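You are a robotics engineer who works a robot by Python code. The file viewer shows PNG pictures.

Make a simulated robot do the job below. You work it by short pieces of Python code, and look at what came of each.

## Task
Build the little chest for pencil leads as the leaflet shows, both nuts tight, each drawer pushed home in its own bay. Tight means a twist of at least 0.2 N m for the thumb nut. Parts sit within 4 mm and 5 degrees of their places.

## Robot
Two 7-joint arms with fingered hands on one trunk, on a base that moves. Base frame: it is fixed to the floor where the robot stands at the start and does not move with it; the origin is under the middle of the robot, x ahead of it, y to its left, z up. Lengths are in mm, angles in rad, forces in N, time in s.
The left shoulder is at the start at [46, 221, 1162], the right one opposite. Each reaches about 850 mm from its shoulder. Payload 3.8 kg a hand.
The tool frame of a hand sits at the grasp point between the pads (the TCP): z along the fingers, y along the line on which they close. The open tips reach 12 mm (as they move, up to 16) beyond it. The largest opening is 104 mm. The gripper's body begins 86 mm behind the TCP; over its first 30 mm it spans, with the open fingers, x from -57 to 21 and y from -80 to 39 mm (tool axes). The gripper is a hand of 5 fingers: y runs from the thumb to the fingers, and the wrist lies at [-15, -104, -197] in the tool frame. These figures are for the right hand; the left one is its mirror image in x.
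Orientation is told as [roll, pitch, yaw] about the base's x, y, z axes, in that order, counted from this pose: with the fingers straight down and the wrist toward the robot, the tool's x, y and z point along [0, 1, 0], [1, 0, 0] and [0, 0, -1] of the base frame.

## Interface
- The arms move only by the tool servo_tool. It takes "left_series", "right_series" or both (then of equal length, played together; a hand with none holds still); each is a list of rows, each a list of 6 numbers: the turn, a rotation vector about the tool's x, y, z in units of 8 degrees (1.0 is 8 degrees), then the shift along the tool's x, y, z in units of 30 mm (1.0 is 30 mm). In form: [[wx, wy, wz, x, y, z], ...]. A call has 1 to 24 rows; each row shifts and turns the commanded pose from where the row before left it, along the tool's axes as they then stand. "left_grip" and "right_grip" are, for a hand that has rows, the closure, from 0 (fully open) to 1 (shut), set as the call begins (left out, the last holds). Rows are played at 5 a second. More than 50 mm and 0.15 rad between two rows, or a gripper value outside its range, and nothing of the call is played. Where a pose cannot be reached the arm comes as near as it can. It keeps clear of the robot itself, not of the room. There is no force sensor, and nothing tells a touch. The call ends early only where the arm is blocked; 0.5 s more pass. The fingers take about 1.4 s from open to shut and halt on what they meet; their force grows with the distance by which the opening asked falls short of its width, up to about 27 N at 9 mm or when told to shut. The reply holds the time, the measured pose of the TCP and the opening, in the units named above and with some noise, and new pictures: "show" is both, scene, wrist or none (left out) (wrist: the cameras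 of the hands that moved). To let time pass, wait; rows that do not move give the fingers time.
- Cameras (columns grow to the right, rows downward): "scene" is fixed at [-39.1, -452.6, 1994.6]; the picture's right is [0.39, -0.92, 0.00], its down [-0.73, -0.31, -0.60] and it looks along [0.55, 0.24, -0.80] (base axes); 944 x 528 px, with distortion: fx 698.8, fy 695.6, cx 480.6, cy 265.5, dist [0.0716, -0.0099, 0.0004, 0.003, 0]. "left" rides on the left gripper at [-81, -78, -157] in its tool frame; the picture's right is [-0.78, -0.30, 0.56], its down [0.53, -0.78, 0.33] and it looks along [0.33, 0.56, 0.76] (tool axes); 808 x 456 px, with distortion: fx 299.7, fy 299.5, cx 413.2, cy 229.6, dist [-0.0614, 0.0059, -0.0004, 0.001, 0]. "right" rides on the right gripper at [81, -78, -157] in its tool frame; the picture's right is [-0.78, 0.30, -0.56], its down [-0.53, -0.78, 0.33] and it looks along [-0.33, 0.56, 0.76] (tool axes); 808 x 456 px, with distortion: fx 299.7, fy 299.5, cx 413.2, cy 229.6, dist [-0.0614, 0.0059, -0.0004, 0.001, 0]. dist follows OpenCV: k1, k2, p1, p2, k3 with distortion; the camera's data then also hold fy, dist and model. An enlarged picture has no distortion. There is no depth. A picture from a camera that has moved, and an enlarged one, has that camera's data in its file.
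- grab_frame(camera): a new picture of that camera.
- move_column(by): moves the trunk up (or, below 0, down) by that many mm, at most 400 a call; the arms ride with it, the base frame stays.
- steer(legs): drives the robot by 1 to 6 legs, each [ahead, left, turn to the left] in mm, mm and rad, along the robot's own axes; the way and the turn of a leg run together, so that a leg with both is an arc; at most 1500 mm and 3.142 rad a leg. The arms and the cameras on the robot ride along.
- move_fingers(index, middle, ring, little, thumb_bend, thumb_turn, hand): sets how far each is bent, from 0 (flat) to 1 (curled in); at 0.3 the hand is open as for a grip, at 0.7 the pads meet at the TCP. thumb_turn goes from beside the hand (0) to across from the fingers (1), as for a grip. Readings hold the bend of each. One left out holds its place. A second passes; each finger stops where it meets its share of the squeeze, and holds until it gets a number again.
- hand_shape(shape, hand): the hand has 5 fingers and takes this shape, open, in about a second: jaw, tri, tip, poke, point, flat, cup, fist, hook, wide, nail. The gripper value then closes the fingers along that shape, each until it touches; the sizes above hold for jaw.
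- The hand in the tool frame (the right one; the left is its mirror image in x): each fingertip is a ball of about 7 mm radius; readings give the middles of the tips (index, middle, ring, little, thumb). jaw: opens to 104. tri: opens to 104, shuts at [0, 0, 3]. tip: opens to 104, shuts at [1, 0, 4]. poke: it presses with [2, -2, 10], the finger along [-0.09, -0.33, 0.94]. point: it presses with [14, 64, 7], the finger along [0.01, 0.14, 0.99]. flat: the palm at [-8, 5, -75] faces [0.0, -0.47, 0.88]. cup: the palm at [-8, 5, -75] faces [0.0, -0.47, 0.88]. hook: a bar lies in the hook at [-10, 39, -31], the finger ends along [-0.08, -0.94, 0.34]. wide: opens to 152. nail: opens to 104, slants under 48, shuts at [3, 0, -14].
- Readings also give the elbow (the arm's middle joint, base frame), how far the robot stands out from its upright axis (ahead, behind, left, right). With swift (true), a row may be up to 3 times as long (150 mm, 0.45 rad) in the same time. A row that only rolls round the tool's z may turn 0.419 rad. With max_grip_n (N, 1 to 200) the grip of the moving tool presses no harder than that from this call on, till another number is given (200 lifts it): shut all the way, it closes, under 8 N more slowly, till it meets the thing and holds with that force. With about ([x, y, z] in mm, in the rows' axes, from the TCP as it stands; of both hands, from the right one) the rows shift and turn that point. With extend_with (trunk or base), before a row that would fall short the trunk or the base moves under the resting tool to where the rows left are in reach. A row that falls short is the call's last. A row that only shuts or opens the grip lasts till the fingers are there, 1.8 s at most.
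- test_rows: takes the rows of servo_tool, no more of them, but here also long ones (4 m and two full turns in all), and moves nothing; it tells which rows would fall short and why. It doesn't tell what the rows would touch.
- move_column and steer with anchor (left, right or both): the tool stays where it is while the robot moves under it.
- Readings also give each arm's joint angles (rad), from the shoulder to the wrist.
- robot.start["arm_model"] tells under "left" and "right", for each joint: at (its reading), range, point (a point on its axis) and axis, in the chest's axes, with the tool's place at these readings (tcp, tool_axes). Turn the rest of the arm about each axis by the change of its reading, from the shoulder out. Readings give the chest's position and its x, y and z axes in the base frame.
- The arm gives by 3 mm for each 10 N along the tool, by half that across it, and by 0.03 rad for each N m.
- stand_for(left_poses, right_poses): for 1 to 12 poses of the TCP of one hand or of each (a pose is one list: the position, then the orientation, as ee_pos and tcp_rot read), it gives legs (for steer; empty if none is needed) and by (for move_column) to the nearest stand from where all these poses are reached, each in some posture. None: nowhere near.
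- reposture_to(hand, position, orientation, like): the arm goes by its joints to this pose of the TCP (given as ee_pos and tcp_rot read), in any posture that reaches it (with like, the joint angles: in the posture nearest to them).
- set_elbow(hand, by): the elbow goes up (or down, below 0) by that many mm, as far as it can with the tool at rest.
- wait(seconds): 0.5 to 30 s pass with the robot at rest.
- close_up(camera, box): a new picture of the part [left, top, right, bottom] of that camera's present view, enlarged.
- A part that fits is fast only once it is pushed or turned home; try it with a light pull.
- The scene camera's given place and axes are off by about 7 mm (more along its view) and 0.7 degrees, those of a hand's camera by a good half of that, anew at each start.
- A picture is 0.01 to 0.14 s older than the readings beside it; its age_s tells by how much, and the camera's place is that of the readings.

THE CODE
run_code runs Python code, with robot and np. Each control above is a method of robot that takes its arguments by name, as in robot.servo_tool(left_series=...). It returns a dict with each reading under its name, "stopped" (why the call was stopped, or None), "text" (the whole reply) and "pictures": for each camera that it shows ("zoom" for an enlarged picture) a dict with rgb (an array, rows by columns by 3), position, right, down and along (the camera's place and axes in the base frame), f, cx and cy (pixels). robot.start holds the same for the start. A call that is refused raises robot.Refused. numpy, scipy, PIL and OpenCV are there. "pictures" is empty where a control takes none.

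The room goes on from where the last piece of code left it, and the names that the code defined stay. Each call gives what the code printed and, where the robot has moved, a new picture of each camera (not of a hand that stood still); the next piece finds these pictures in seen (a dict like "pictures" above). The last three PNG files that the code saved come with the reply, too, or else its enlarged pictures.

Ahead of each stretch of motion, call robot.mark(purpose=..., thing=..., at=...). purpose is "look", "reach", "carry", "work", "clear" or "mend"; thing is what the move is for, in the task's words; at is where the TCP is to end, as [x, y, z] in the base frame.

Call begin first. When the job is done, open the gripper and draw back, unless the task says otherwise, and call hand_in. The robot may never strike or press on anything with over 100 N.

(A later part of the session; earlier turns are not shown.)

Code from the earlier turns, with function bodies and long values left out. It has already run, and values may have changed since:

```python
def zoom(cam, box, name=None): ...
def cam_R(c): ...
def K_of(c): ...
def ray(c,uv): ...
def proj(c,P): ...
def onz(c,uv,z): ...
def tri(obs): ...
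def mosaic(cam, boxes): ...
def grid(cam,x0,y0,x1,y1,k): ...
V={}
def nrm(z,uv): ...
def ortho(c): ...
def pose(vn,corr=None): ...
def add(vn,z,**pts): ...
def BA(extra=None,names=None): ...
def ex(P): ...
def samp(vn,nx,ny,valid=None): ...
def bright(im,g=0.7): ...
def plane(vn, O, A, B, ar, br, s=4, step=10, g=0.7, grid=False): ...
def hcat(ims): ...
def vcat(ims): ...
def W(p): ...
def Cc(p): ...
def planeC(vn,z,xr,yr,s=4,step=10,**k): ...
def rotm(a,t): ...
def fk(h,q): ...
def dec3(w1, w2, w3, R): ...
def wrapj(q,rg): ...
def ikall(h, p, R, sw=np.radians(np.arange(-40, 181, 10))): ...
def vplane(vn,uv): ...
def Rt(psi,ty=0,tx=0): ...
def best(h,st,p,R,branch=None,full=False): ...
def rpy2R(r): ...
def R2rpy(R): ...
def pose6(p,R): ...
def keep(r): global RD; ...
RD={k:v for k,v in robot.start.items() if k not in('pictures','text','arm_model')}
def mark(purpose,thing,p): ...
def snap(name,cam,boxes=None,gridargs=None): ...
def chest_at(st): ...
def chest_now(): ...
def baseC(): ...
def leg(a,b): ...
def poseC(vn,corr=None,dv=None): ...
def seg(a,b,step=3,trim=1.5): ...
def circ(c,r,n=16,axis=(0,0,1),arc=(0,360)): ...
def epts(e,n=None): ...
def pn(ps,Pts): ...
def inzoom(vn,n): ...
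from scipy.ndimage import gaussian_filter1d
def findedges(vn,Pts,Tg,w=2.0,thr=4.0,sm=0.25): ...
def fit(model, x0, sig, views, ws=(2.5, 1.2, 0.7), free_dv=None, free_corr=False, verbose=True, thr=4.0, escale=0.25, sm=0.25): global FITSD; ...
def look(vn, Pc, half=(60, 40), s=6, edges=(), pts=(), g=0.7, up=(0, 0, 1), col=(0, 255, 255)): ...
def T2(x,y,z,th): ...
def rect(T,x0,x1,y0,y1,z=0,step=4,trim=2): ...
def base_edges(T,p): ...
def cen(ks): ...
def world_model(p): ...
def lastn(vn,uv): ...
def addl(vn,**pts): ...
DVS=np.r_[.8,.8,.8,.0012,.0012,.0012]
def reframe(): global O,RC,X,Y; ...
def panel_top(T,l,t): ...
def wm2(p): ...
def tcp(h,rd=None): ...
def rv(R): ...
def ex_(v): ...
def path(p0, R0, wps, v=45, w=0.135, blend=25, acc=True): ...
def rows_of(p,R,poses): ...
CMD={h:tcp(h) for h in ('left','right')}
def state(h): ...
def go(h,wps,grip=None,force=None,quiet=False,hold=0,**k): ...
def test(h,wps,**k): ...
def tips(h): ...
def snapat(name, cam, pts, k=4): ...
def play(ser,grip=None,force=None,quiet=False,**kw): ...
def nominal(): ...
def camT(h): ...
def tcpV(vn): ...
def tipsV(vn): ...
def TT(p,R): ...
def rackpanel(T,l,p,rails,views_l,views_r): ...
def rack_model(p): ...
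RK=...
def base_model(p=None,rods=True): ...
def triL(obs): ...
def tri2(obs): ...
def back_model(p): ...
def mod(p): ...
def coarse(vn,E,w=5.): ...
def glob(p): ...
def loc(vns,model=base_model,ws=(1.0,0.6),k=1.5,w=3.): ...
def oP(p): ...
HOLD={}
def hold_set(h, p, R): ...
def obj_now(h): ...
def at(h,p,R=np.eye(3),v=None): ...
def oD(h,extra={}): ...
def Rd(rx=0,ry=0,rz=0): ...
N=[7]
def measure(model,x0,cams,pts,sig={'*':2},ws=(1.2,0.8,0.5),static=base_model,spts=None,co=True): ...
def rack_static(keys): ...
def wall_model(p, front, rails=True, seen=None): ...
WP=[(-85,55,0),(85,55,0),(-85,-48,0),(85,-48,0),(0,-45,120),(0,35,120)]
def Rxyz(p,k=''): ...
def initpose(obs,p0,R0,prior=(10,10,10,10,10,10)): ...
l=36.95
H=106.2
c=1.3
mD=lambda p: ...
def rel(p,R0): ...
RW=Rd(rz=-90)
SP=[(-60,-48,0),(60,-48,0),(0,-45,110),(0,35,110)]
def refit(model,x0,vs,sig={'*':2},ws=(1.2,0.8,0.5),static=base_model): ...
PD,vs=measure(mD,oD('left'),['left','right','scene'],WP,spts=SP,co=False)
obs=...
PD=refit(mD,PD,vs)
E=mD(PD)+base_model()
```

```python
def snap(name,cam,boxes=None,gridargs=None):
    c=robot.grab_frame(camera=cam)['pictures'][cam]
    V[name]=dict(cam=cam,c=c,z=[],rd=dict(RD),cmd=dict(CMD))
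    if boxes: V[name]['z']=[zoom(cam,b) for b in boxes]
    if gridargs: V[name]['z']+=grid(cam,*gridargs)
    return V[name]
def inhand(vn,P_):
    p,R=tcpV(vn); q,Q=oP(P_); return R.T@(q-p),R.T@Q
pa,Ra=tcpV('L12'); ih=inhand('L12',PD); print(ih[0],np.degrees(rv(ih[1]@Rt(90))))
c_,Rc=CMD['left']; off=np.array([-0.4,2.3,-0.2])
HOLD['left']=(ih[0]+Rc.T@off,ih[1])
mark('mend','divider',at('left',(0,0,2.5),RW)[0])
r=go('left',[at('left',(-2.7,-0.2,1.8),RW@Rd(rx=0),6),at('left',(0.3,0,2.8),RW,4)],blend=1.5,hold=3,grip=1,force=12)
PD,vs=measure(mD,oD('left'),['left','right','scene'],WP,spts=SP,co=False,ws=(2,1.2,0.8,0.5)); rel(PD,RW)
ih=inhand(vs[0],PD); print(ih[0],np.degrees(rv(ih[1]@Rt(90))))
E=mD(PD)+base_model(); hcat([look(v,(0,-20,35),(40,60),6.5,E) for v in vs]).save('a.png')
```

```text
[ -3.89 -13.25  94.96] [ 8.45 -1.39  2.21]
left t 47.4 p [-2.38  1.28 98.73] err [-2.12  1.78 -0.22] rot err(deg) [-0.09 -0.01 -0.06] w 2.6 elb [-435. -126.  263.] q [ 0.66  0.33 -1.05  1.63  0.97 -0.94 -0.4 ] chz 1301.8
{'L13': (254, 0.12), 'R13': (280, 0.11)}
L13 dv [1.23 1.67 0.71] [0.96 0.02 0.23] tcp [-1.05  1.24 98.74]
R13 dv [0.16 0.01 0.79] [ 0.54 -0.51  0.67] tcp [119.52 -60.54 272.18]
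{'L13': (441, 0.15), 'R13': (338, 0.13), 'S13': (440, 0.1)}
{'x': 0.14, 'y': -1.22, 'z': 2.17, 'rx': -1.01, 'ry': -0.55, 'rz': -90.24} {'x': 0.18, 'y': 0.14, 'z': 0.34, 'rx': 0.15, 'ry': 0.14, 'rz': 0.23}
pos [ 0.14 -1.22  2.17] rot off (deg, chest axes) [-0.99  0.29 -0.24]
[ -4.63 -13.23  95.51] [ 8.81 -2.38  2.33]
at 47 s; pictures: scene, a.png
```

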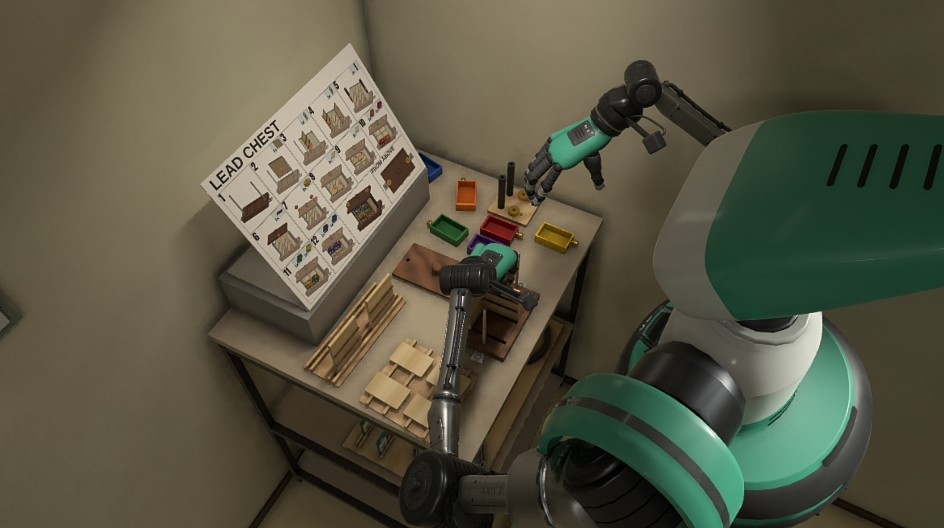

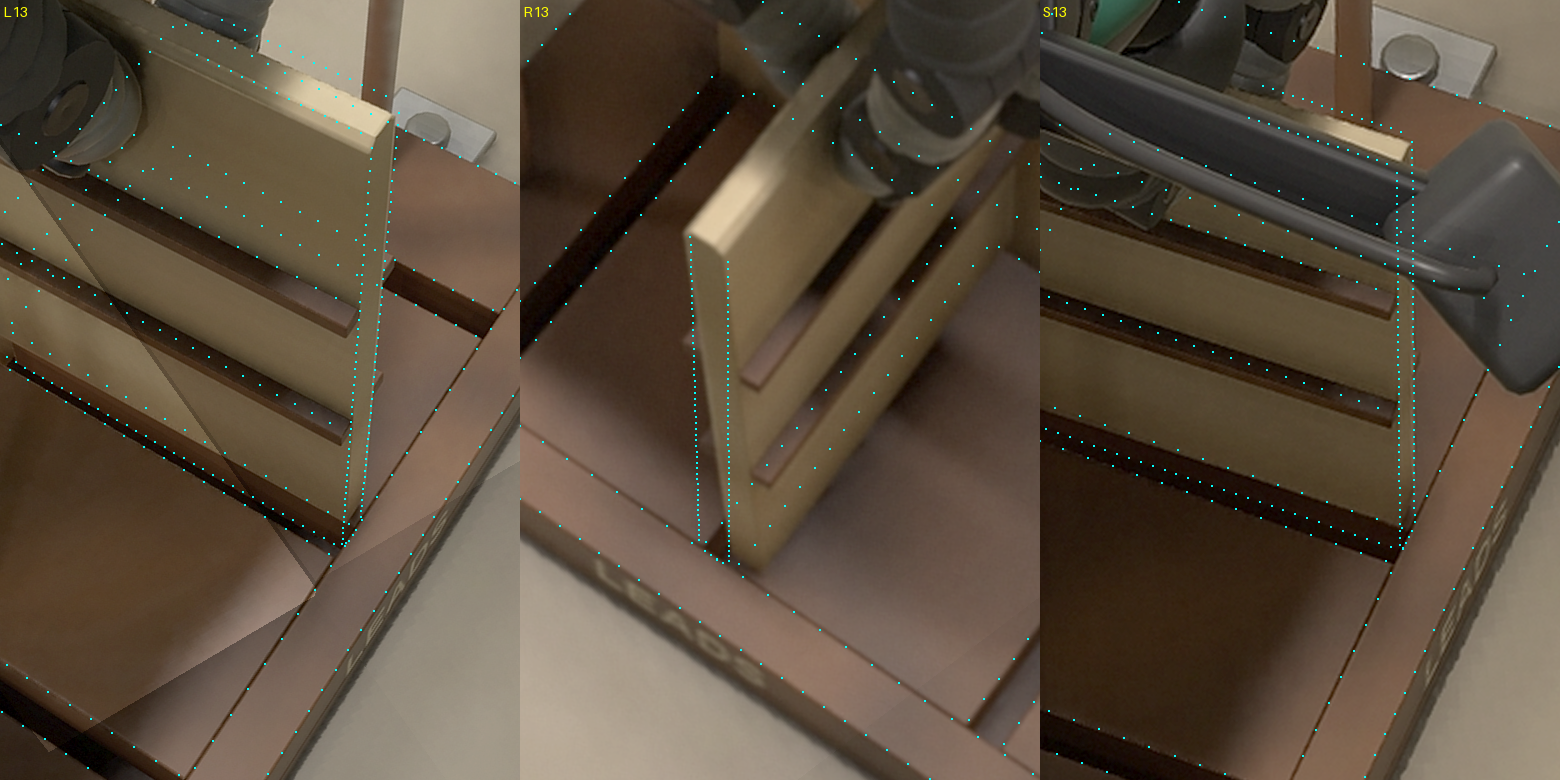

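```python
obs=[(v,lastn(v,uv),m) for v,uv,m in (('L13',(373,152),(l,-3,H-c)),('L13',(350,521),(l,-3,c)),('R13',(203,257),(l,3,H-c)),('R13',(165,236),(l,-3,H-c)),('R13',(238,572),(l,3,c)),('S13',(362,528),(l,-3,c)),('S13',(356,162),(l,-3,H-c)))]
PD=initpose(obs,np.array([5,0,2.]),RW,prior=(5,3,3,3,3,3))
PD=refit(mD,PD,vs); rel(PD,RW)
ih=inhand(vs[0],PD); print(ih[0],np.degrees(rv(ih[1]@Rt(90))),tips('left'))
def back_now(p):
    T=TT((p['x'],p['y'],p['z']),Rxyz(p)); l=54.95;t=3.0;H=106.2;c=1.3
    L=[v for v in V if v[0]=='L'];R_=[v for v in V if v[0]=='R']
    return [(seg(T(-l,-t,H-c),T(-25,-t,H-c),2),L),(seg(T(-l,t-.6,H-.3),T(-25,t-.6,H-.3),2),L),(seg(T(-l,-t,12),T(-l,-t,H-c),2),L),(seg(T(-l,t,12),T(-l,t,H-c),2),L),(seg(T(l,-t,12),T(l,-t,H-c),2),R_),(seg(T(l,t,12),T(l,t,H-c),2),R_),(seg(T(30,-t,H-c),T(l,-t,H-c),2),R_)]
BK=dict(x=0,y=40.8,z=-10,rx=0,ry=0,rz=0)
BK=refit(back_now,BK,vs[:2],sig={'*':.5,'rx':3},ws=(2.5,1.2,0.6))
E=mD(PD)+back_now(BK); hcat([look(v,(0,10,50),(75,75),4.5,E) for v in vs[:2]]).save('a.png')
```

```text
init res [-0.7 -0.5  0.2  0.4  0.1  0.1  0.3 -0.  -0.1  0.1  0.1 -0.5  0.3  1.2]
{'L13': (473, 0.09), 'R13': (373, 0.1), 'S13': (464, 0.06)}
{'x': 4.08, 'y': 0.86, 'z': 1.9, 'rx': 2.42, 'ry': -1.94, 'rz': -88.65} {'x': 0.15, 'y': 0.12, 'z': 0.29, 'rx': 0.12, 'ry': 0.12, 'rz': 0.16}
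pos [4.08 0.86 1.9 ] rot off (deg, chest axes) [ 0.31 -2.78  1.33]
[-2.63 -9.26 96.58] [ 5.68 -1.04  0.82] [[ -8.2   5.9   3.5]
 [  8.1   7.3   3.3]
 [ 24.9  -5.1 -64.9]
 [ 37.6  -6.5 -71.8]
 [  0.1  -9.3   3.6]]
{'L13': (345, 0.12), 'R13': (378, 0.12)}
{'x': -0.11, 'y': 40.93, 'z': -10.56, 'rx': 0.3, 'ry': -0.05, 'rz': 0.03} {'x': 0.21, 'y': 0.4, 'z': 0.42, 'rx': 0.3, 'ry': 0.15, 'rz': 0.26}
at 47 s; pictures: a.png
```

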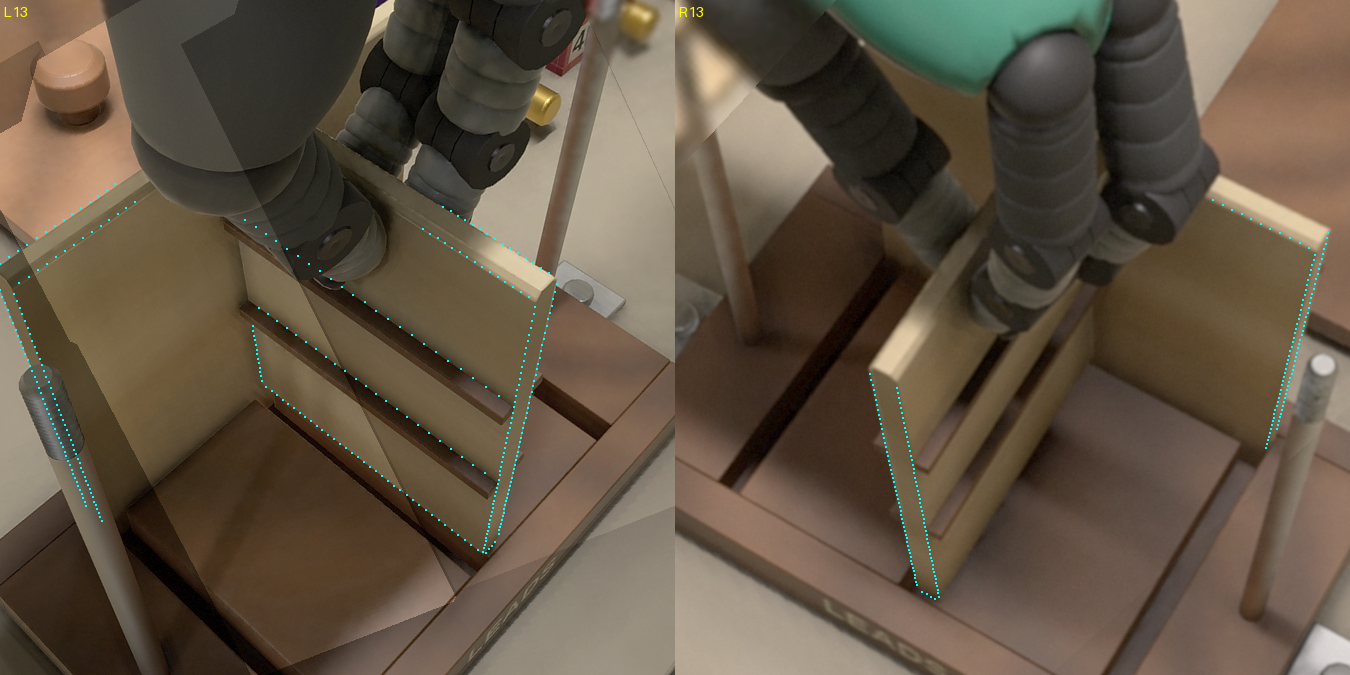

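```python
hold_set('left',*oP(PD))
RF=Rd(rx=1.2)@RW
r=go('left',[at('left',(0,0.2,2.2),RF,3)],hold=3)
PD,vs=measure(mD,oD('left'),['left','right','scene'],WP,spts=SP,co=False,ws=(1.5,1.0,0.5)); rel(PD,RW)
ih=inhand(vs[0],PD); print(ih[0],np.degrees(rv(ih[1]@Rt(90))))
E=mD(PD)+base_model(); hcat([look(v,(0,-20,35),(40,60),6.5,E) for v in vs]).save('a.png')
```

```text
left t 48.5 p [  0.44  -1.51 100.93] err [0.08 1.11 1.62] rot err(deg) [ 0.09 -0.03  0.01] w 2.1 elb [-425. -123.  266.] q [ 0.69  0.3  -1.07  1.62  0.95 -0.98 -0.39] chz 1301.8
{'L14': (257, 0.11), 'R14': (276, 0.1)}
L14 dv [0.9  1.7  0.36] [ 1.03 -0.07  0.3 ] tcp [-0.35 -0.5  98.98]
R14 dv [0.12 0.   0.82] [ 0.5  -0.58  0.7 ] tcp [119.54 -60.56 272.09]
{'L14': (450, 0.09), 'R14': (358, 0.11), 'S14': (441, 0.1)}
{'x': 1.31, 'y': 0.53, 'z': 0.99, 'rx': 1.27, 'ry': 0.64, 'rz': -90.39} {'x': 0.17, 'y': 0.13, 'z': 0.32, 'rx': 0.14, 'ry': 0.12, 'rz': 0.18}
pos [1.31 0.53 0.99] rot off (deg, chest axes) [ 1.21 -0.4  -0.39]
[-2.86 -8.06 97.71] [ 5.23 -1.13  1.28]
at 49 s; pictures: scene, a.png
```

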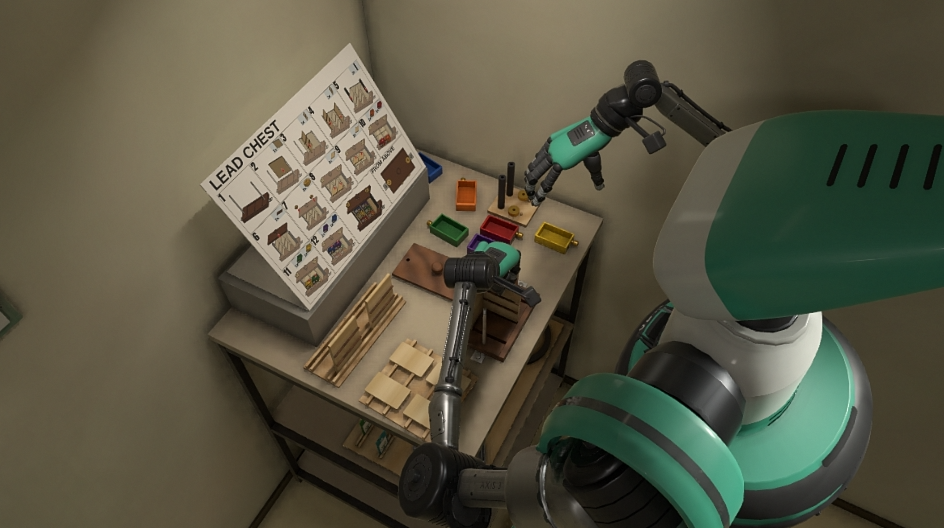

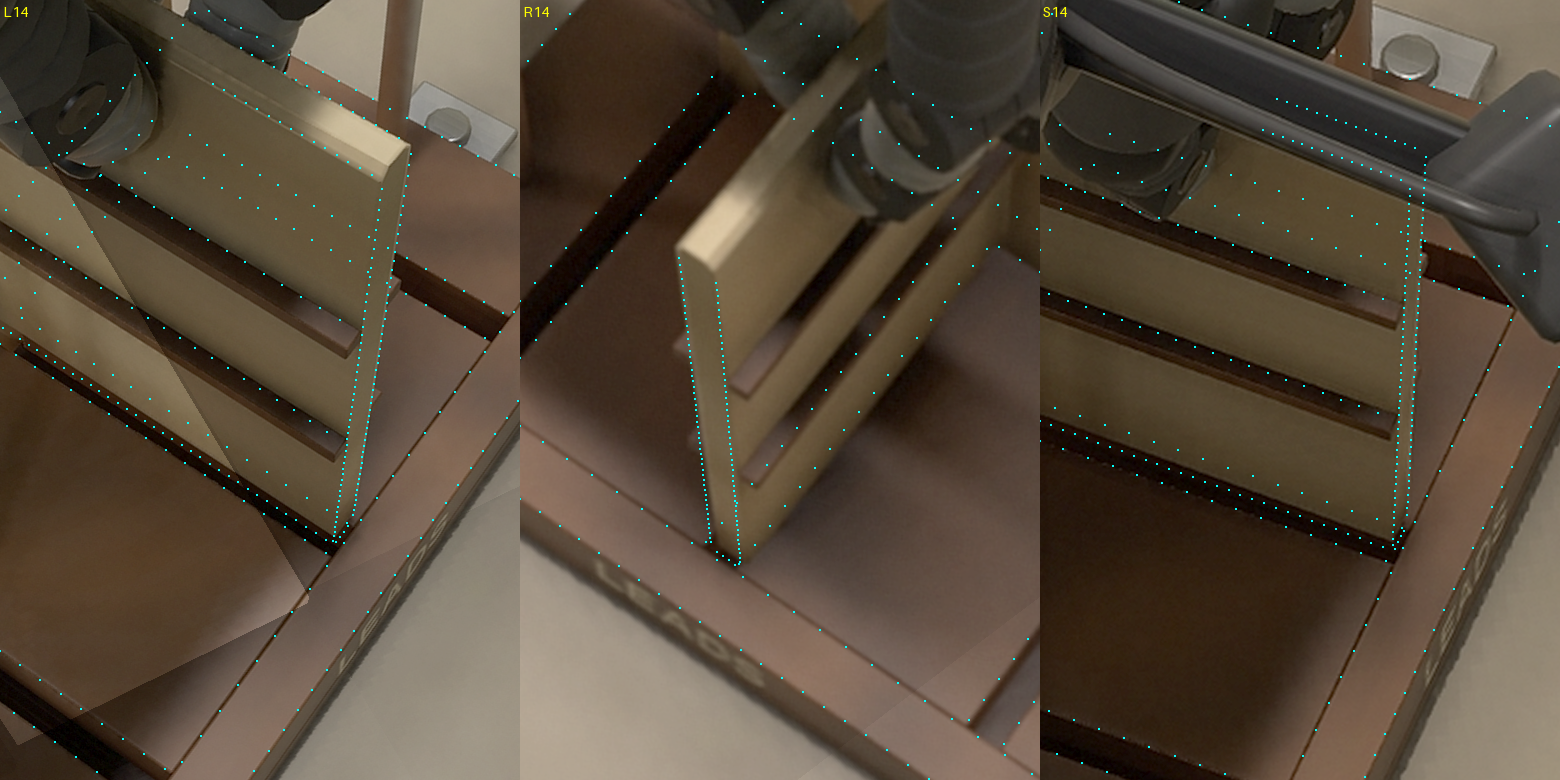

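```python
def search(model,x0,vs,sig,w=5.,iters=14,n=400,g0=8.,seed=0):
    keys=[k for k in x0 if sig.get(k,0)>0]; sg=np.array([sig[k] for k in keys],float)
    E0=model(x0); ns=[len(epts(e)[0]) for e,_ in E0]
    def allp(x):
        pp=[epts(e,m) for (e,_),m in zip(model(x),ns)]; return np.concatenate([p[0] for p in pp]),np.concatenate([p[1] for p in pp])
    eid=np.concatenate([[i]*m for i,m in enumerate(ns)]); Pts,Tg=allp(x0)
    dP=[(allp({**x0,k:x0[k]+0.1})[0]-Pts)/0.1 for k in keys]
    s=np.arange(-w,w+.01,0.1); GR=[];J=[]
    for vn in vs:
        ps=poseC(vn); nn,dep=pn(ps,Pts); ok=np.array([E0[i][1] is None or vn in E0[i][1] for i in eid])&inzoom(vn,nn)&(dep>20)
        if not ok.any(): continue
        P_,T_,nn,dep=Pts[ok],Tg[ok],nn[ok],dep[ok]
        t=pn(ps,P_+T_*0.5)[0]-nn; t/=np.linalg.norm(t,axis=1,keepdims=True)+1e-12; nr=np.c_[-t[:,1],t[:,0]]; prof=0
        for k in (-0.7,-0.35,0,0.35,0.7):
            g=nn[:,None,:]+(s[None,:,None]*nr[:,None,:]+k*t[:,None,:])/dep[:,None,None]; prof=prof+samp(vn,g[...,0],g[...,1]).astype(float)/5
        gr=np.linalg.norm(gaussian_filter1d(prof,2,axis=1,order=1),axis=2)/0.1; GR.append(gr/(gr+g0))
        J.append(np.stack([((pn(ps,P_+d[ok]*0.1)[0]-nn)*nr).sum(1)*dep/0.1 for d in dP],1))
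    GR=np.concatenate(GR);J=np.concatenate(J); GR=GR-GR.mean(1,keepdims=True); ar=np.arange(len(J))[None]
    Gs={b:np.pad(gaussian_filter1d(GR,b,axis=1),((0,0),(1,1))) for b in (6,3,1.5)}
    def score(Yv,b):
        idx=np.clip(np.round((Yv@J.T+w)/0.1).astype(int)+1,0,len(s)+1); return Gs[b][ar,idx].mean(1)-0.001*((Yv/sg)**2).sum(1)
    rng=np.random.default_rng(seed); Yv=rng.normal(size=(4000,len(keys)))*sg; Yv[0]=0
    sc=score(Yv,6); Yv=Yv[np.argsort(-sc)[:40]]
    for it in range(iters*3):
        b=6 if it<iters else 3 if it<2*iters else 1.5; st=0.4*0.92**it
        Cn=Yv[:,None,:]+rng.normal(size=(len(Yv),16,len(keys)))*sg*st*(rng.random((len(Yv),16,len(keys)))<0.6); Cn[:,0]=Yv
        sc=score(Cn.reshape(-1,len(keys)),b).reshape(len(Yv),-1); Yv=Cn[np.arange(len(Yv)),sc.argmax(1)]
    sc=score(Yv,1.5); o=np.argsort(-sc); y=Yv[o[0]]
    far=[i for i in o if np.sqrt(np.mean(((Yv[i]-y)@J.T)**2))>0.7]
    print('search score %.3f'%sc[o[0]],'next %.3f'%sc[far[0]] if far else '','shift',y)
    return {**x0,**{k:x0[k]+v for k,v in zip(keys,y)}}
SG6=dict(x=1.5,y=1.5,z=1.5,rx=1.5,ry=1.5,rz=1.5)
def ofit(model,x0,vs,sg=SG6,static=base_model,w=5.):
    x=search(model,x0,vs,sg,w); x=search(model,x,vs,{k:v*0.4 for k,v in sg.items()},3.)
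    return refit(model,x,vs,{**{k:0.01 for k in x0},**sg},(0.7,0.5),static)
PD=ofit(mD,oD('left'),vs); rel(PD,RW)
ih=inhand(vs[0],PD); print(ih[0],np.degrees(rv(ih[1]@Rt(90))))
E=mD(PD)+base_model(); hcat([look(v,(0,-20,35),(40,60),6.5,E) for v in vs]).save('a.png')
```

```text
search score 0.325 next 0.240 shift [ 2.16  0.74 -0.21  1.29 -0.74 -0.02]
search score 0.315  shift [-0.02  0.05  0.03  0.    0.01  0.07]
{'L14': (474, 0.06), 'R14': (371, 0.1), 'S14': (456, 0.06)}
{'x': 2.17, 'y': 0.92, 'z': 2.02, 'rx': 2.24, 'ry': 0.16, 'rz': -89.99} {'x': 0.14, 'y': 0.12, 'z': 0.28, 'rx': 0.12, 'ry': 0.11, 'rz': 0.15}
pos [2.17 0.92 2.02] rot off (deg, chest axes) [ 1.53 -1.32 -0.  ]
[-2.42 -7.1  96.77] [ 4.31 -0.79  0.88]
at 49 s; pictures: a.png
```

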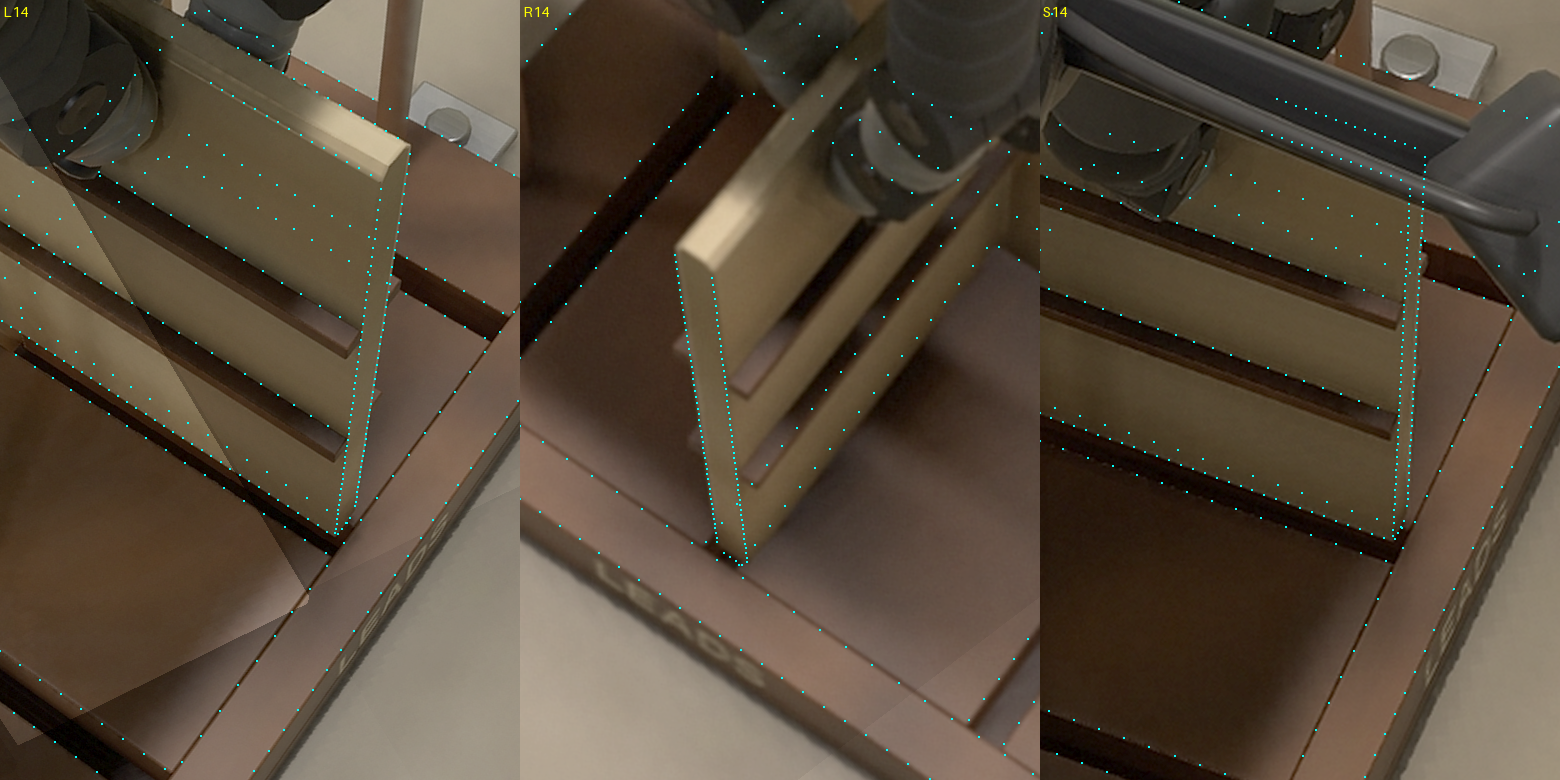

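```python
def measure(model,x0,cams,pts,sg=SG6,static=base_model,spts=None,w=5.):
    n=N[0];N[0]+=1; vs=[]
    for c in cams:
        vn=c[0].upper()+str(n); snapat(vn,c,(spts or pts) if c=='scene' else pts,6 if c=='scene' else 4); vs.append(vn)
    loc([v for v in vs if v[0]!='S'],static)
    return ofit(model,x0,vs,sg,static,w),vs
hold_set('left',*oP(PD)); Rn=obj_now('left')[1]
r=go('left',[at('left',(0.4,0.25,2.0),Rn,2),at('left',(0.4,0.25,-2.5),Rn,2)],blend=0,hold=2)
PD,vs=measure(mD,oD('left'),['left','right','scene'],WP,spts=SP); rel(PD,RW)
E=mD(PD)+base_model(); hcat([look(v,(0,-20,35),(40,60),6.5,E) for v in vs]).save('a.png')
```

```text
left t 49.8 p [-1.62 -2.17 95.23] err [-0.2   1.12  0.44] rot err(deg) [-0.02 -0.09  0.11] w 2.1 elb [-428. -125.  266.] q [ 0.68  0.31 -1.07  1.62  0.95 -0.98 -0.39] chz 1301.8
{'L15': (255, 0.12), 'R15': (285, 0.12)}
L15 dv [ 0.15 -0.02  0.93] [ 0.08 -1.41  0.66] tcp [-2.1  -0.94 95.22]
R15 dv [0.09 0.04 0.78] [ 0.48 -0.6   0.77] tcp [119.51 -60.53 272.05]
search score 0.309 next 0.225 shift [-0.14  0.65  0.8   0.17  0.1   0.09]
search score 0.294  shift [ 0.04 -0.03  0.   -0.02 -0.06  0.05]
{'L15': (470, 0.09), 'R15': (390, 0.09), 'S15': (456, 0.07)}
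{'x': 0.19, 'y': 0.92, 'z': -1.59, 'rx': 2.46, 'ry': 0.32, 'rz': -89.92} {'x': 0.14, 'y': 0.11, 'z': 0.29, 'rx': 0.12, 'ry': 0.12, 'rz': 0.16}
pos [ 0.19  0.92 -1.59] rot off (deg, chest axes) [ 1.77 -1.36  0.07]
at 50 s; pictures: scene, left, a.png
```

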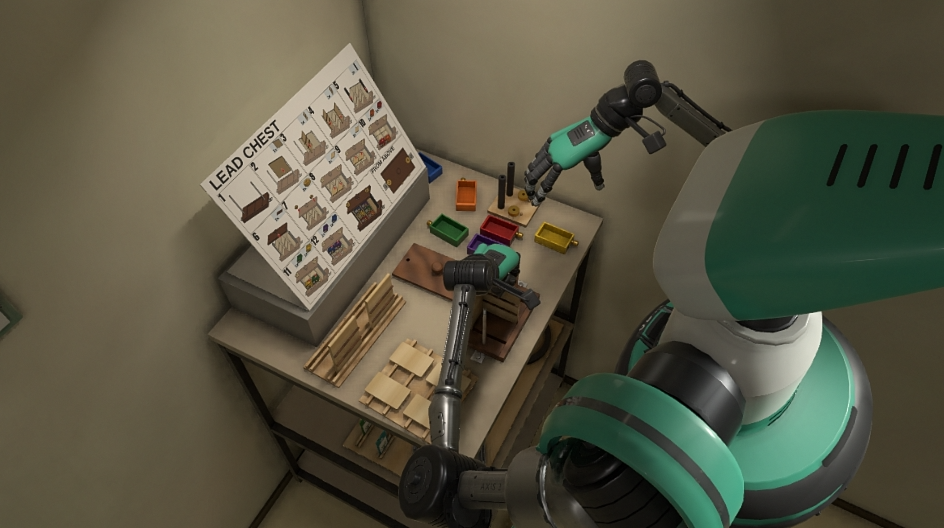

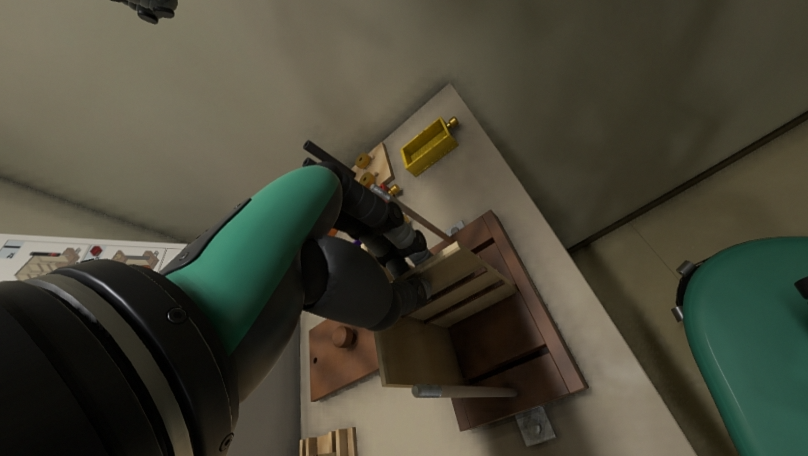

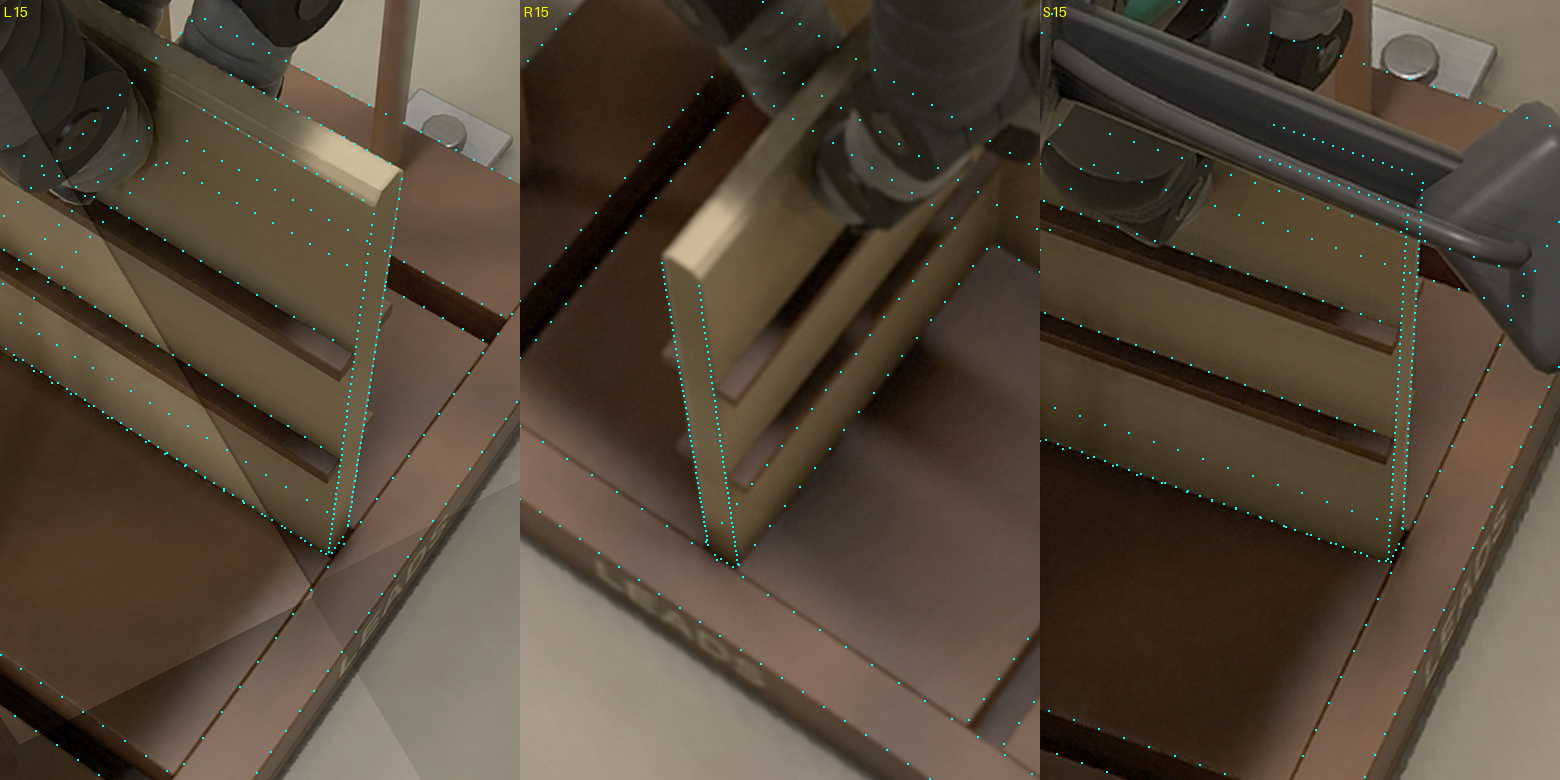

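```python
hold_set('left',*oP(PD))
mark('work','divider',at('left',(0,0.3,-11),RW)[0])
r=go('left',[at('left',(0.05,0.5,-4.5),Rd(rx=0.7,ry=-0.5)@RW,2.5),at('left',(0,0.3,-11),RW,3)],blend=0,hold=2)
PD,vs=measure(mD,oD('left'),['left','right','scene'],WP,spts=SP); rel(PD,RW)
E=mD(PD)+base_model(); hcat([look(v,(0,-20,35),(40,60),6.5,E) for v in vs]).save('a.png')
```

```text
left t 51.2 p [-0.68  1.41 85.93] err [-1.37  2.34  0.45] rot err(deg) [ 0.02 -0.1   0.14] w 2.1 elb [-420. -119.  265.] q [ 0.69  0.28 -1.07  1.56  0.98 -0.99 -0.41] chz 1301.8
{'L16': (253, 0.12), 'R16': (277, 0.11)}
L16 dv [0.18 1.72 0.79] [ 1.1  -0.39  0.55] tcp [-0.47  1.02 85.73]
R16 dv [0.13 0.09 0.74] [ 0.4  -0.58  0.74] tcp [119.56 -60.5  271.99]
search score 0.269 next 0.202 shift [ 0.25 -0.41  0.09  0.47 -0.36  0.1 ]
search score 0.256  shift [-0.03 -0.05 -0.04 -0.09 -0.01 -0.05]
{'L16': (461, 0.09), 'R16': (366, 0.1), 'S16': (449, 0.09)}
{'x': 0.18, 'y': -0.09, 'z': -10.99, 'rx': 0.38, 'ry': -0.27, 'rz': -89.91} {'x': 0.15, 'y': 0.13, 'z': 0.3, 'rx': 0.14, 'ry': 0.13, 'rz': 0.17}
pos [  0.18  -0.09 -10.99] rot off (deg, chest axes) [ 0.07 -0.41  0.09]
at 51 s; pictures: scene, left, a.png
```

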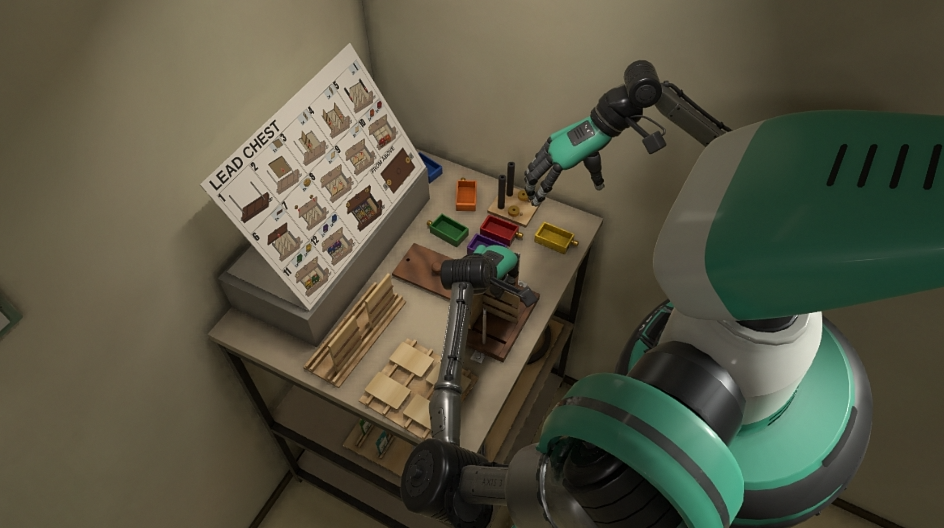

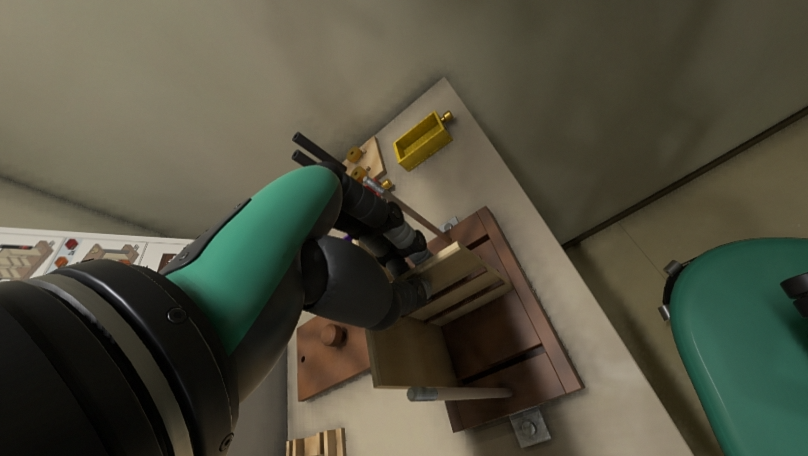

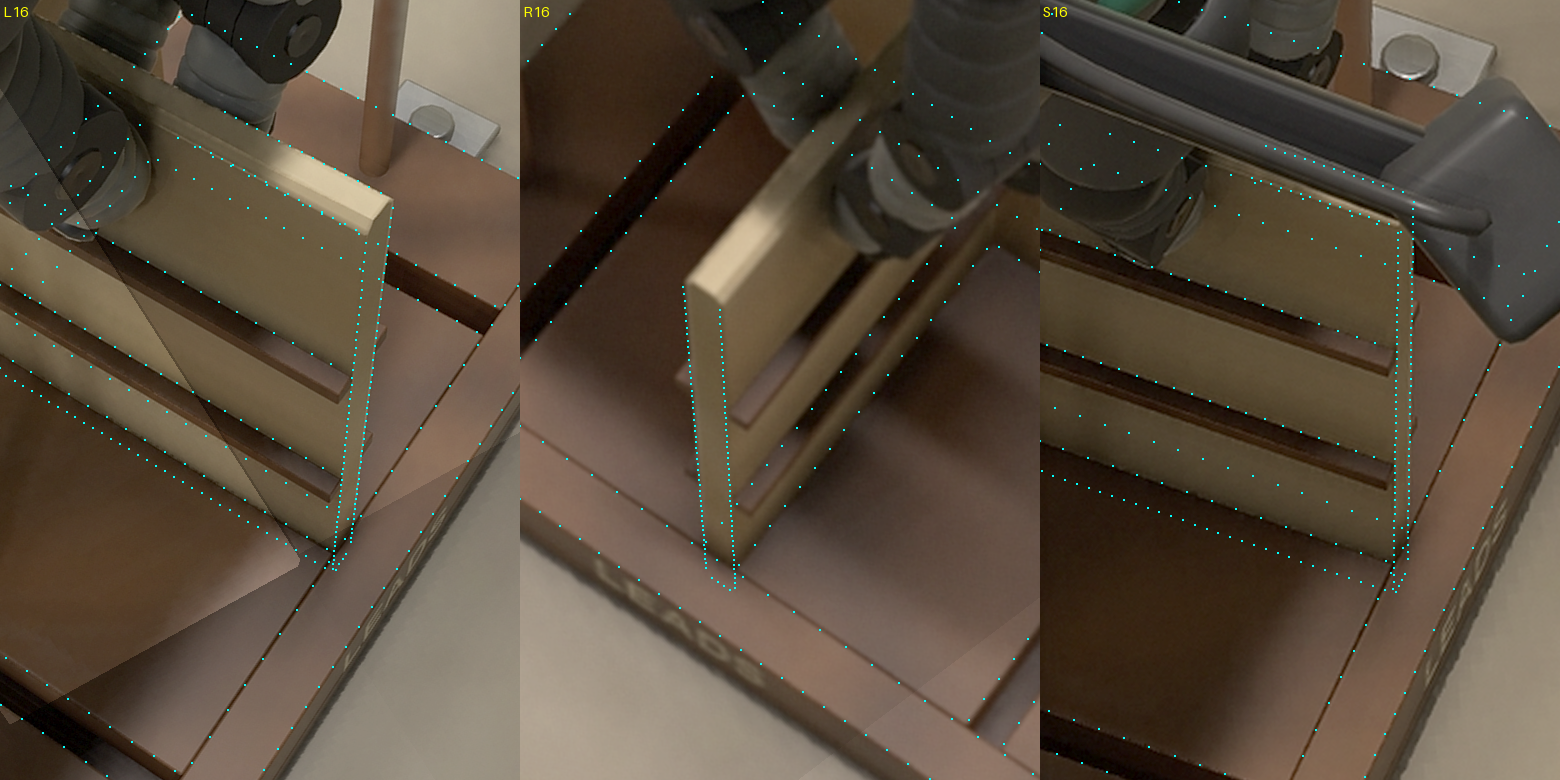

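```python
p_,R_=CMD['left']
mark('clear','divider',p_+[0,0,45])
r=go('left',[(None,None)],grip=0.83,quiet=True)
gA=np.array([RK['Ax']-23,RK['Ay']+1.2+0.3,87.]); RA=Rt(87.5,-8,-4.4)
mark('reach','side wall',gA)
r=go('left',[(p_+[0,0,55],R_,25),((-120,120,150),Rt(50,-4,-4.4)),(gA+[0,0,45],RA,35),(gA+[0,0,22],RA,15)],hold=2)
snapat('L17','left',[(-255,215,95),(-60,200,95),(-238,220,130),(-130,200,20)]);N[0]=18
loc(['L17'],lambda:rack_static('AC'))
a=poseC('L17')[0]
look('L17',(-215,210,90),(60,55),6,rack_static('AC')+[circ(x,7,40,axis=x-a) for x in tipsV('L17')[[0,1,4]]]).save('a.png')
```

```text
left t 56.9 p [-239.44  216.57  108.13] err [-1.42  1.87 -0.87] rot err(deg) [-0.11  0.18 -0.19] w 15.9 elb [-499. -149.  262.] q [ 0.52  0.51 -0.62  1.61  0.28 -1.12  0.84] chz 1302.0
{'L17': (259, 0.09)}
L17 dv [-0.04  0.01 -0.1 ] [-0.41 -0.35  0.89] tcp [-238.13  214.66  108.3 ]
at 57 s; pictures: scene, left, a.png
```

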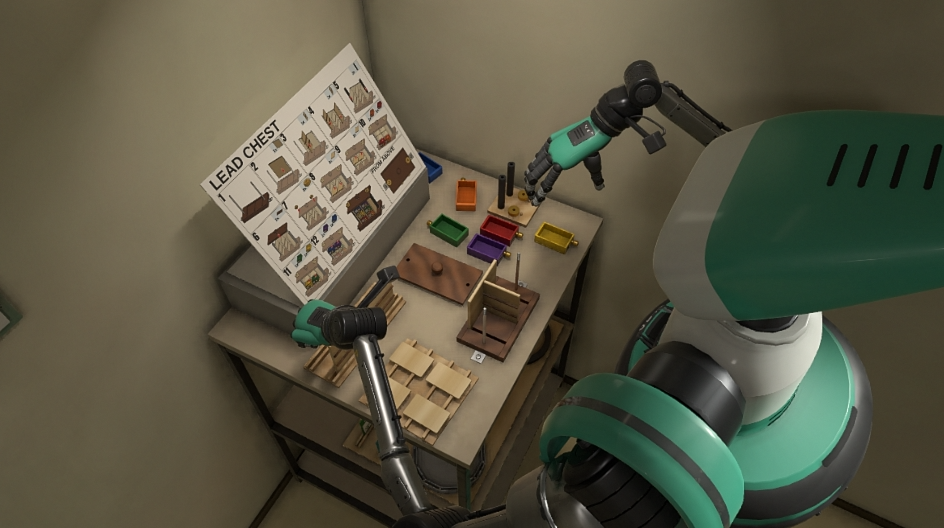

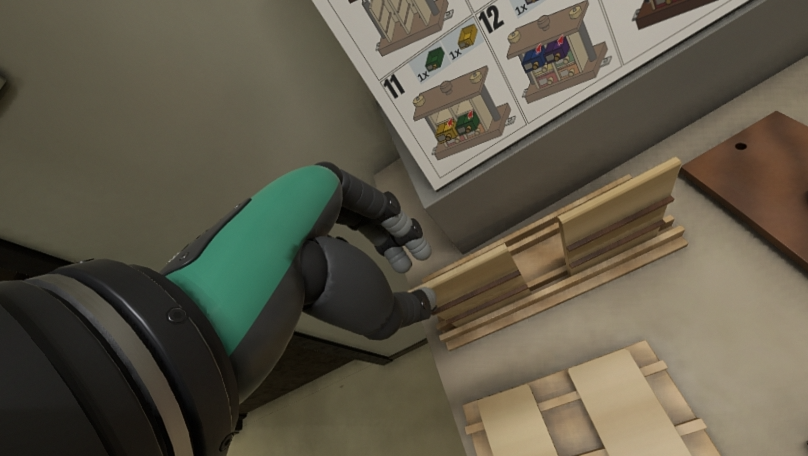

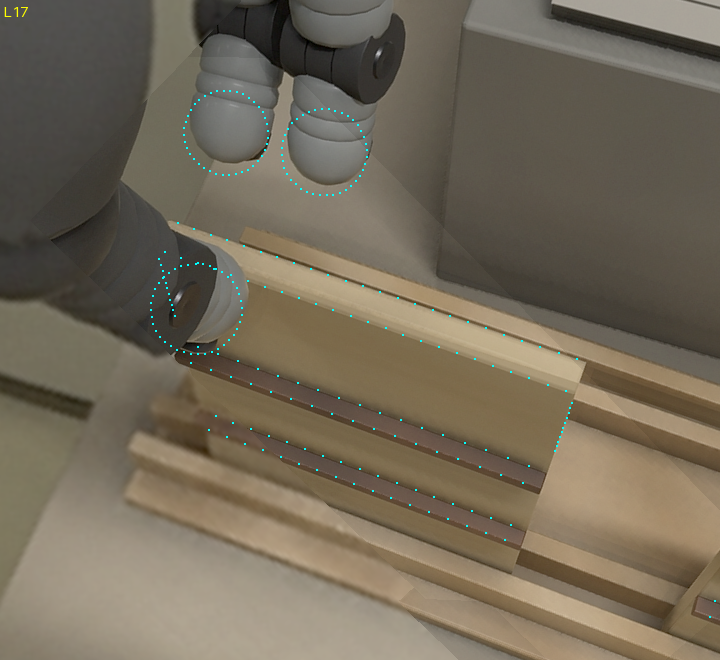

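```python
gA=gA+[0,0.9,0.5]
r=go('left',[(gA,RA,9)],quiet=True)
r=go('left',[(None,None)],grip=1,force=14); print(tips('left'))
hold_set('left',(RK['Ax'],RK['Ay'],RK['top']-106.2),Rd(rz=-3))
c,Rc=CMD['left']
mark('carry','side wall',at('left',(51.95,0,-11),RW)[0])
wps=[(c+[0,0,18],Rc,10),(c+[0,-5,128],Rc,35),at('left',(-20,90,128),Rd(rz=-55)),at('left',(31,-8,122),RW,35),at('left',(31,-8,12),RW,28)]
test('left',wps)
r=go('left',wps,blend=15,hold=3); print(tips('left'))
WP=[(-60,-48,0),(85,55,0),(85,-48,0),(30,-45,120),(50,35,120),(0,-37,95)]; SP=[(0,-48,0),(80,-48,0),(40,-45,120),(40,35,120)]
def div_static():
    return base_model()
PD,vs=measure(mD,oD('left'),['left','right','scene'],WP,spts=SP,sg=dict(x=2.5,y=2.5,z=1.5,rx=2,ry=2,rz=2),w=7); rel(PD,RW)
E=mD(PD)+base_model(); hcat([look(v,(35,-10,50),(55,80),4.7,E) for v in vs]).save('a.png')
```

```text
left t 58.9 p [-239.26  216.88   86.43] err [-1.24  1.28 -1.07] rot err(deg) [ 0.06  0.17 -0.14] w 1.1 elb [-500. -155.  261.] q [ 0.51  0.51 -0.65  1.56  0.26 -1.06  0.85] chz 1302.0
[[ -8.5   6.9   4.4]
 [  9.1   7.5   3.6]
 [ 24.6  -7.  -57.4]
 [ 35.8  -9.7 -62.7]
 [ -0.2  -9.1   2.6]]
22 rows: every row is in reach
left t 64.5 p [ 32.07  16.52 111.63] err [-0.12  1.42  0.53] rot err(deg) [ 0.12 -0.05  0.34] w 0.9 elb [-368. -115.  274.] q [ 0.74  0.11 -0.94  1.33  1.09 -1.13 -0.5 ] chz 1301.5
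[[ -9.    6.    4. ]
 [  9.1   7.5   3.6]
 [ 25.4  -4.  -65.7]
 [ 37.2  -5.7 -70.4]
 [ -0.2  -9.1   2.6]]
{'L18': (188, 0.13), 'R18': (236, 0.13)}
L18 dv [-0.11  0.7   0.11] [0.41 0.15 0.09] tcp [ 32.02  17.   109.1 ]
R18 dv [0.08 0.03 1.03] [ 0.26 -0.26  0.28] tcp [119.59 -60.58 272.17]
search score 0.291 next 0.283 shift [-2.02  2.73  0.17 -1.    1.82  0.69]
search score 0.272  shift [ 0.06  0.03 -0.22  0.    0.01  0.13]
{'L18': (383, 0.13), 'R18': (333, 0.13), 'S18': (395, 0.1)}
{'x': 29.08, 'y': -5.3, 'z': 12.07, 'rx': -1.18, 'ry': 1.83, 'rz': -89.36} {'x': 0.16, 'y': 0.12, 'z': 0.32, 'rx': 0.14, 'ry': 0.13, 'rz': 0.23}
pos [29.08 -5.3  12.07] rot off (deg, chest axes) [0.41 1.92 0.63]
at 65 s; pictures: scene, left, a.png
```

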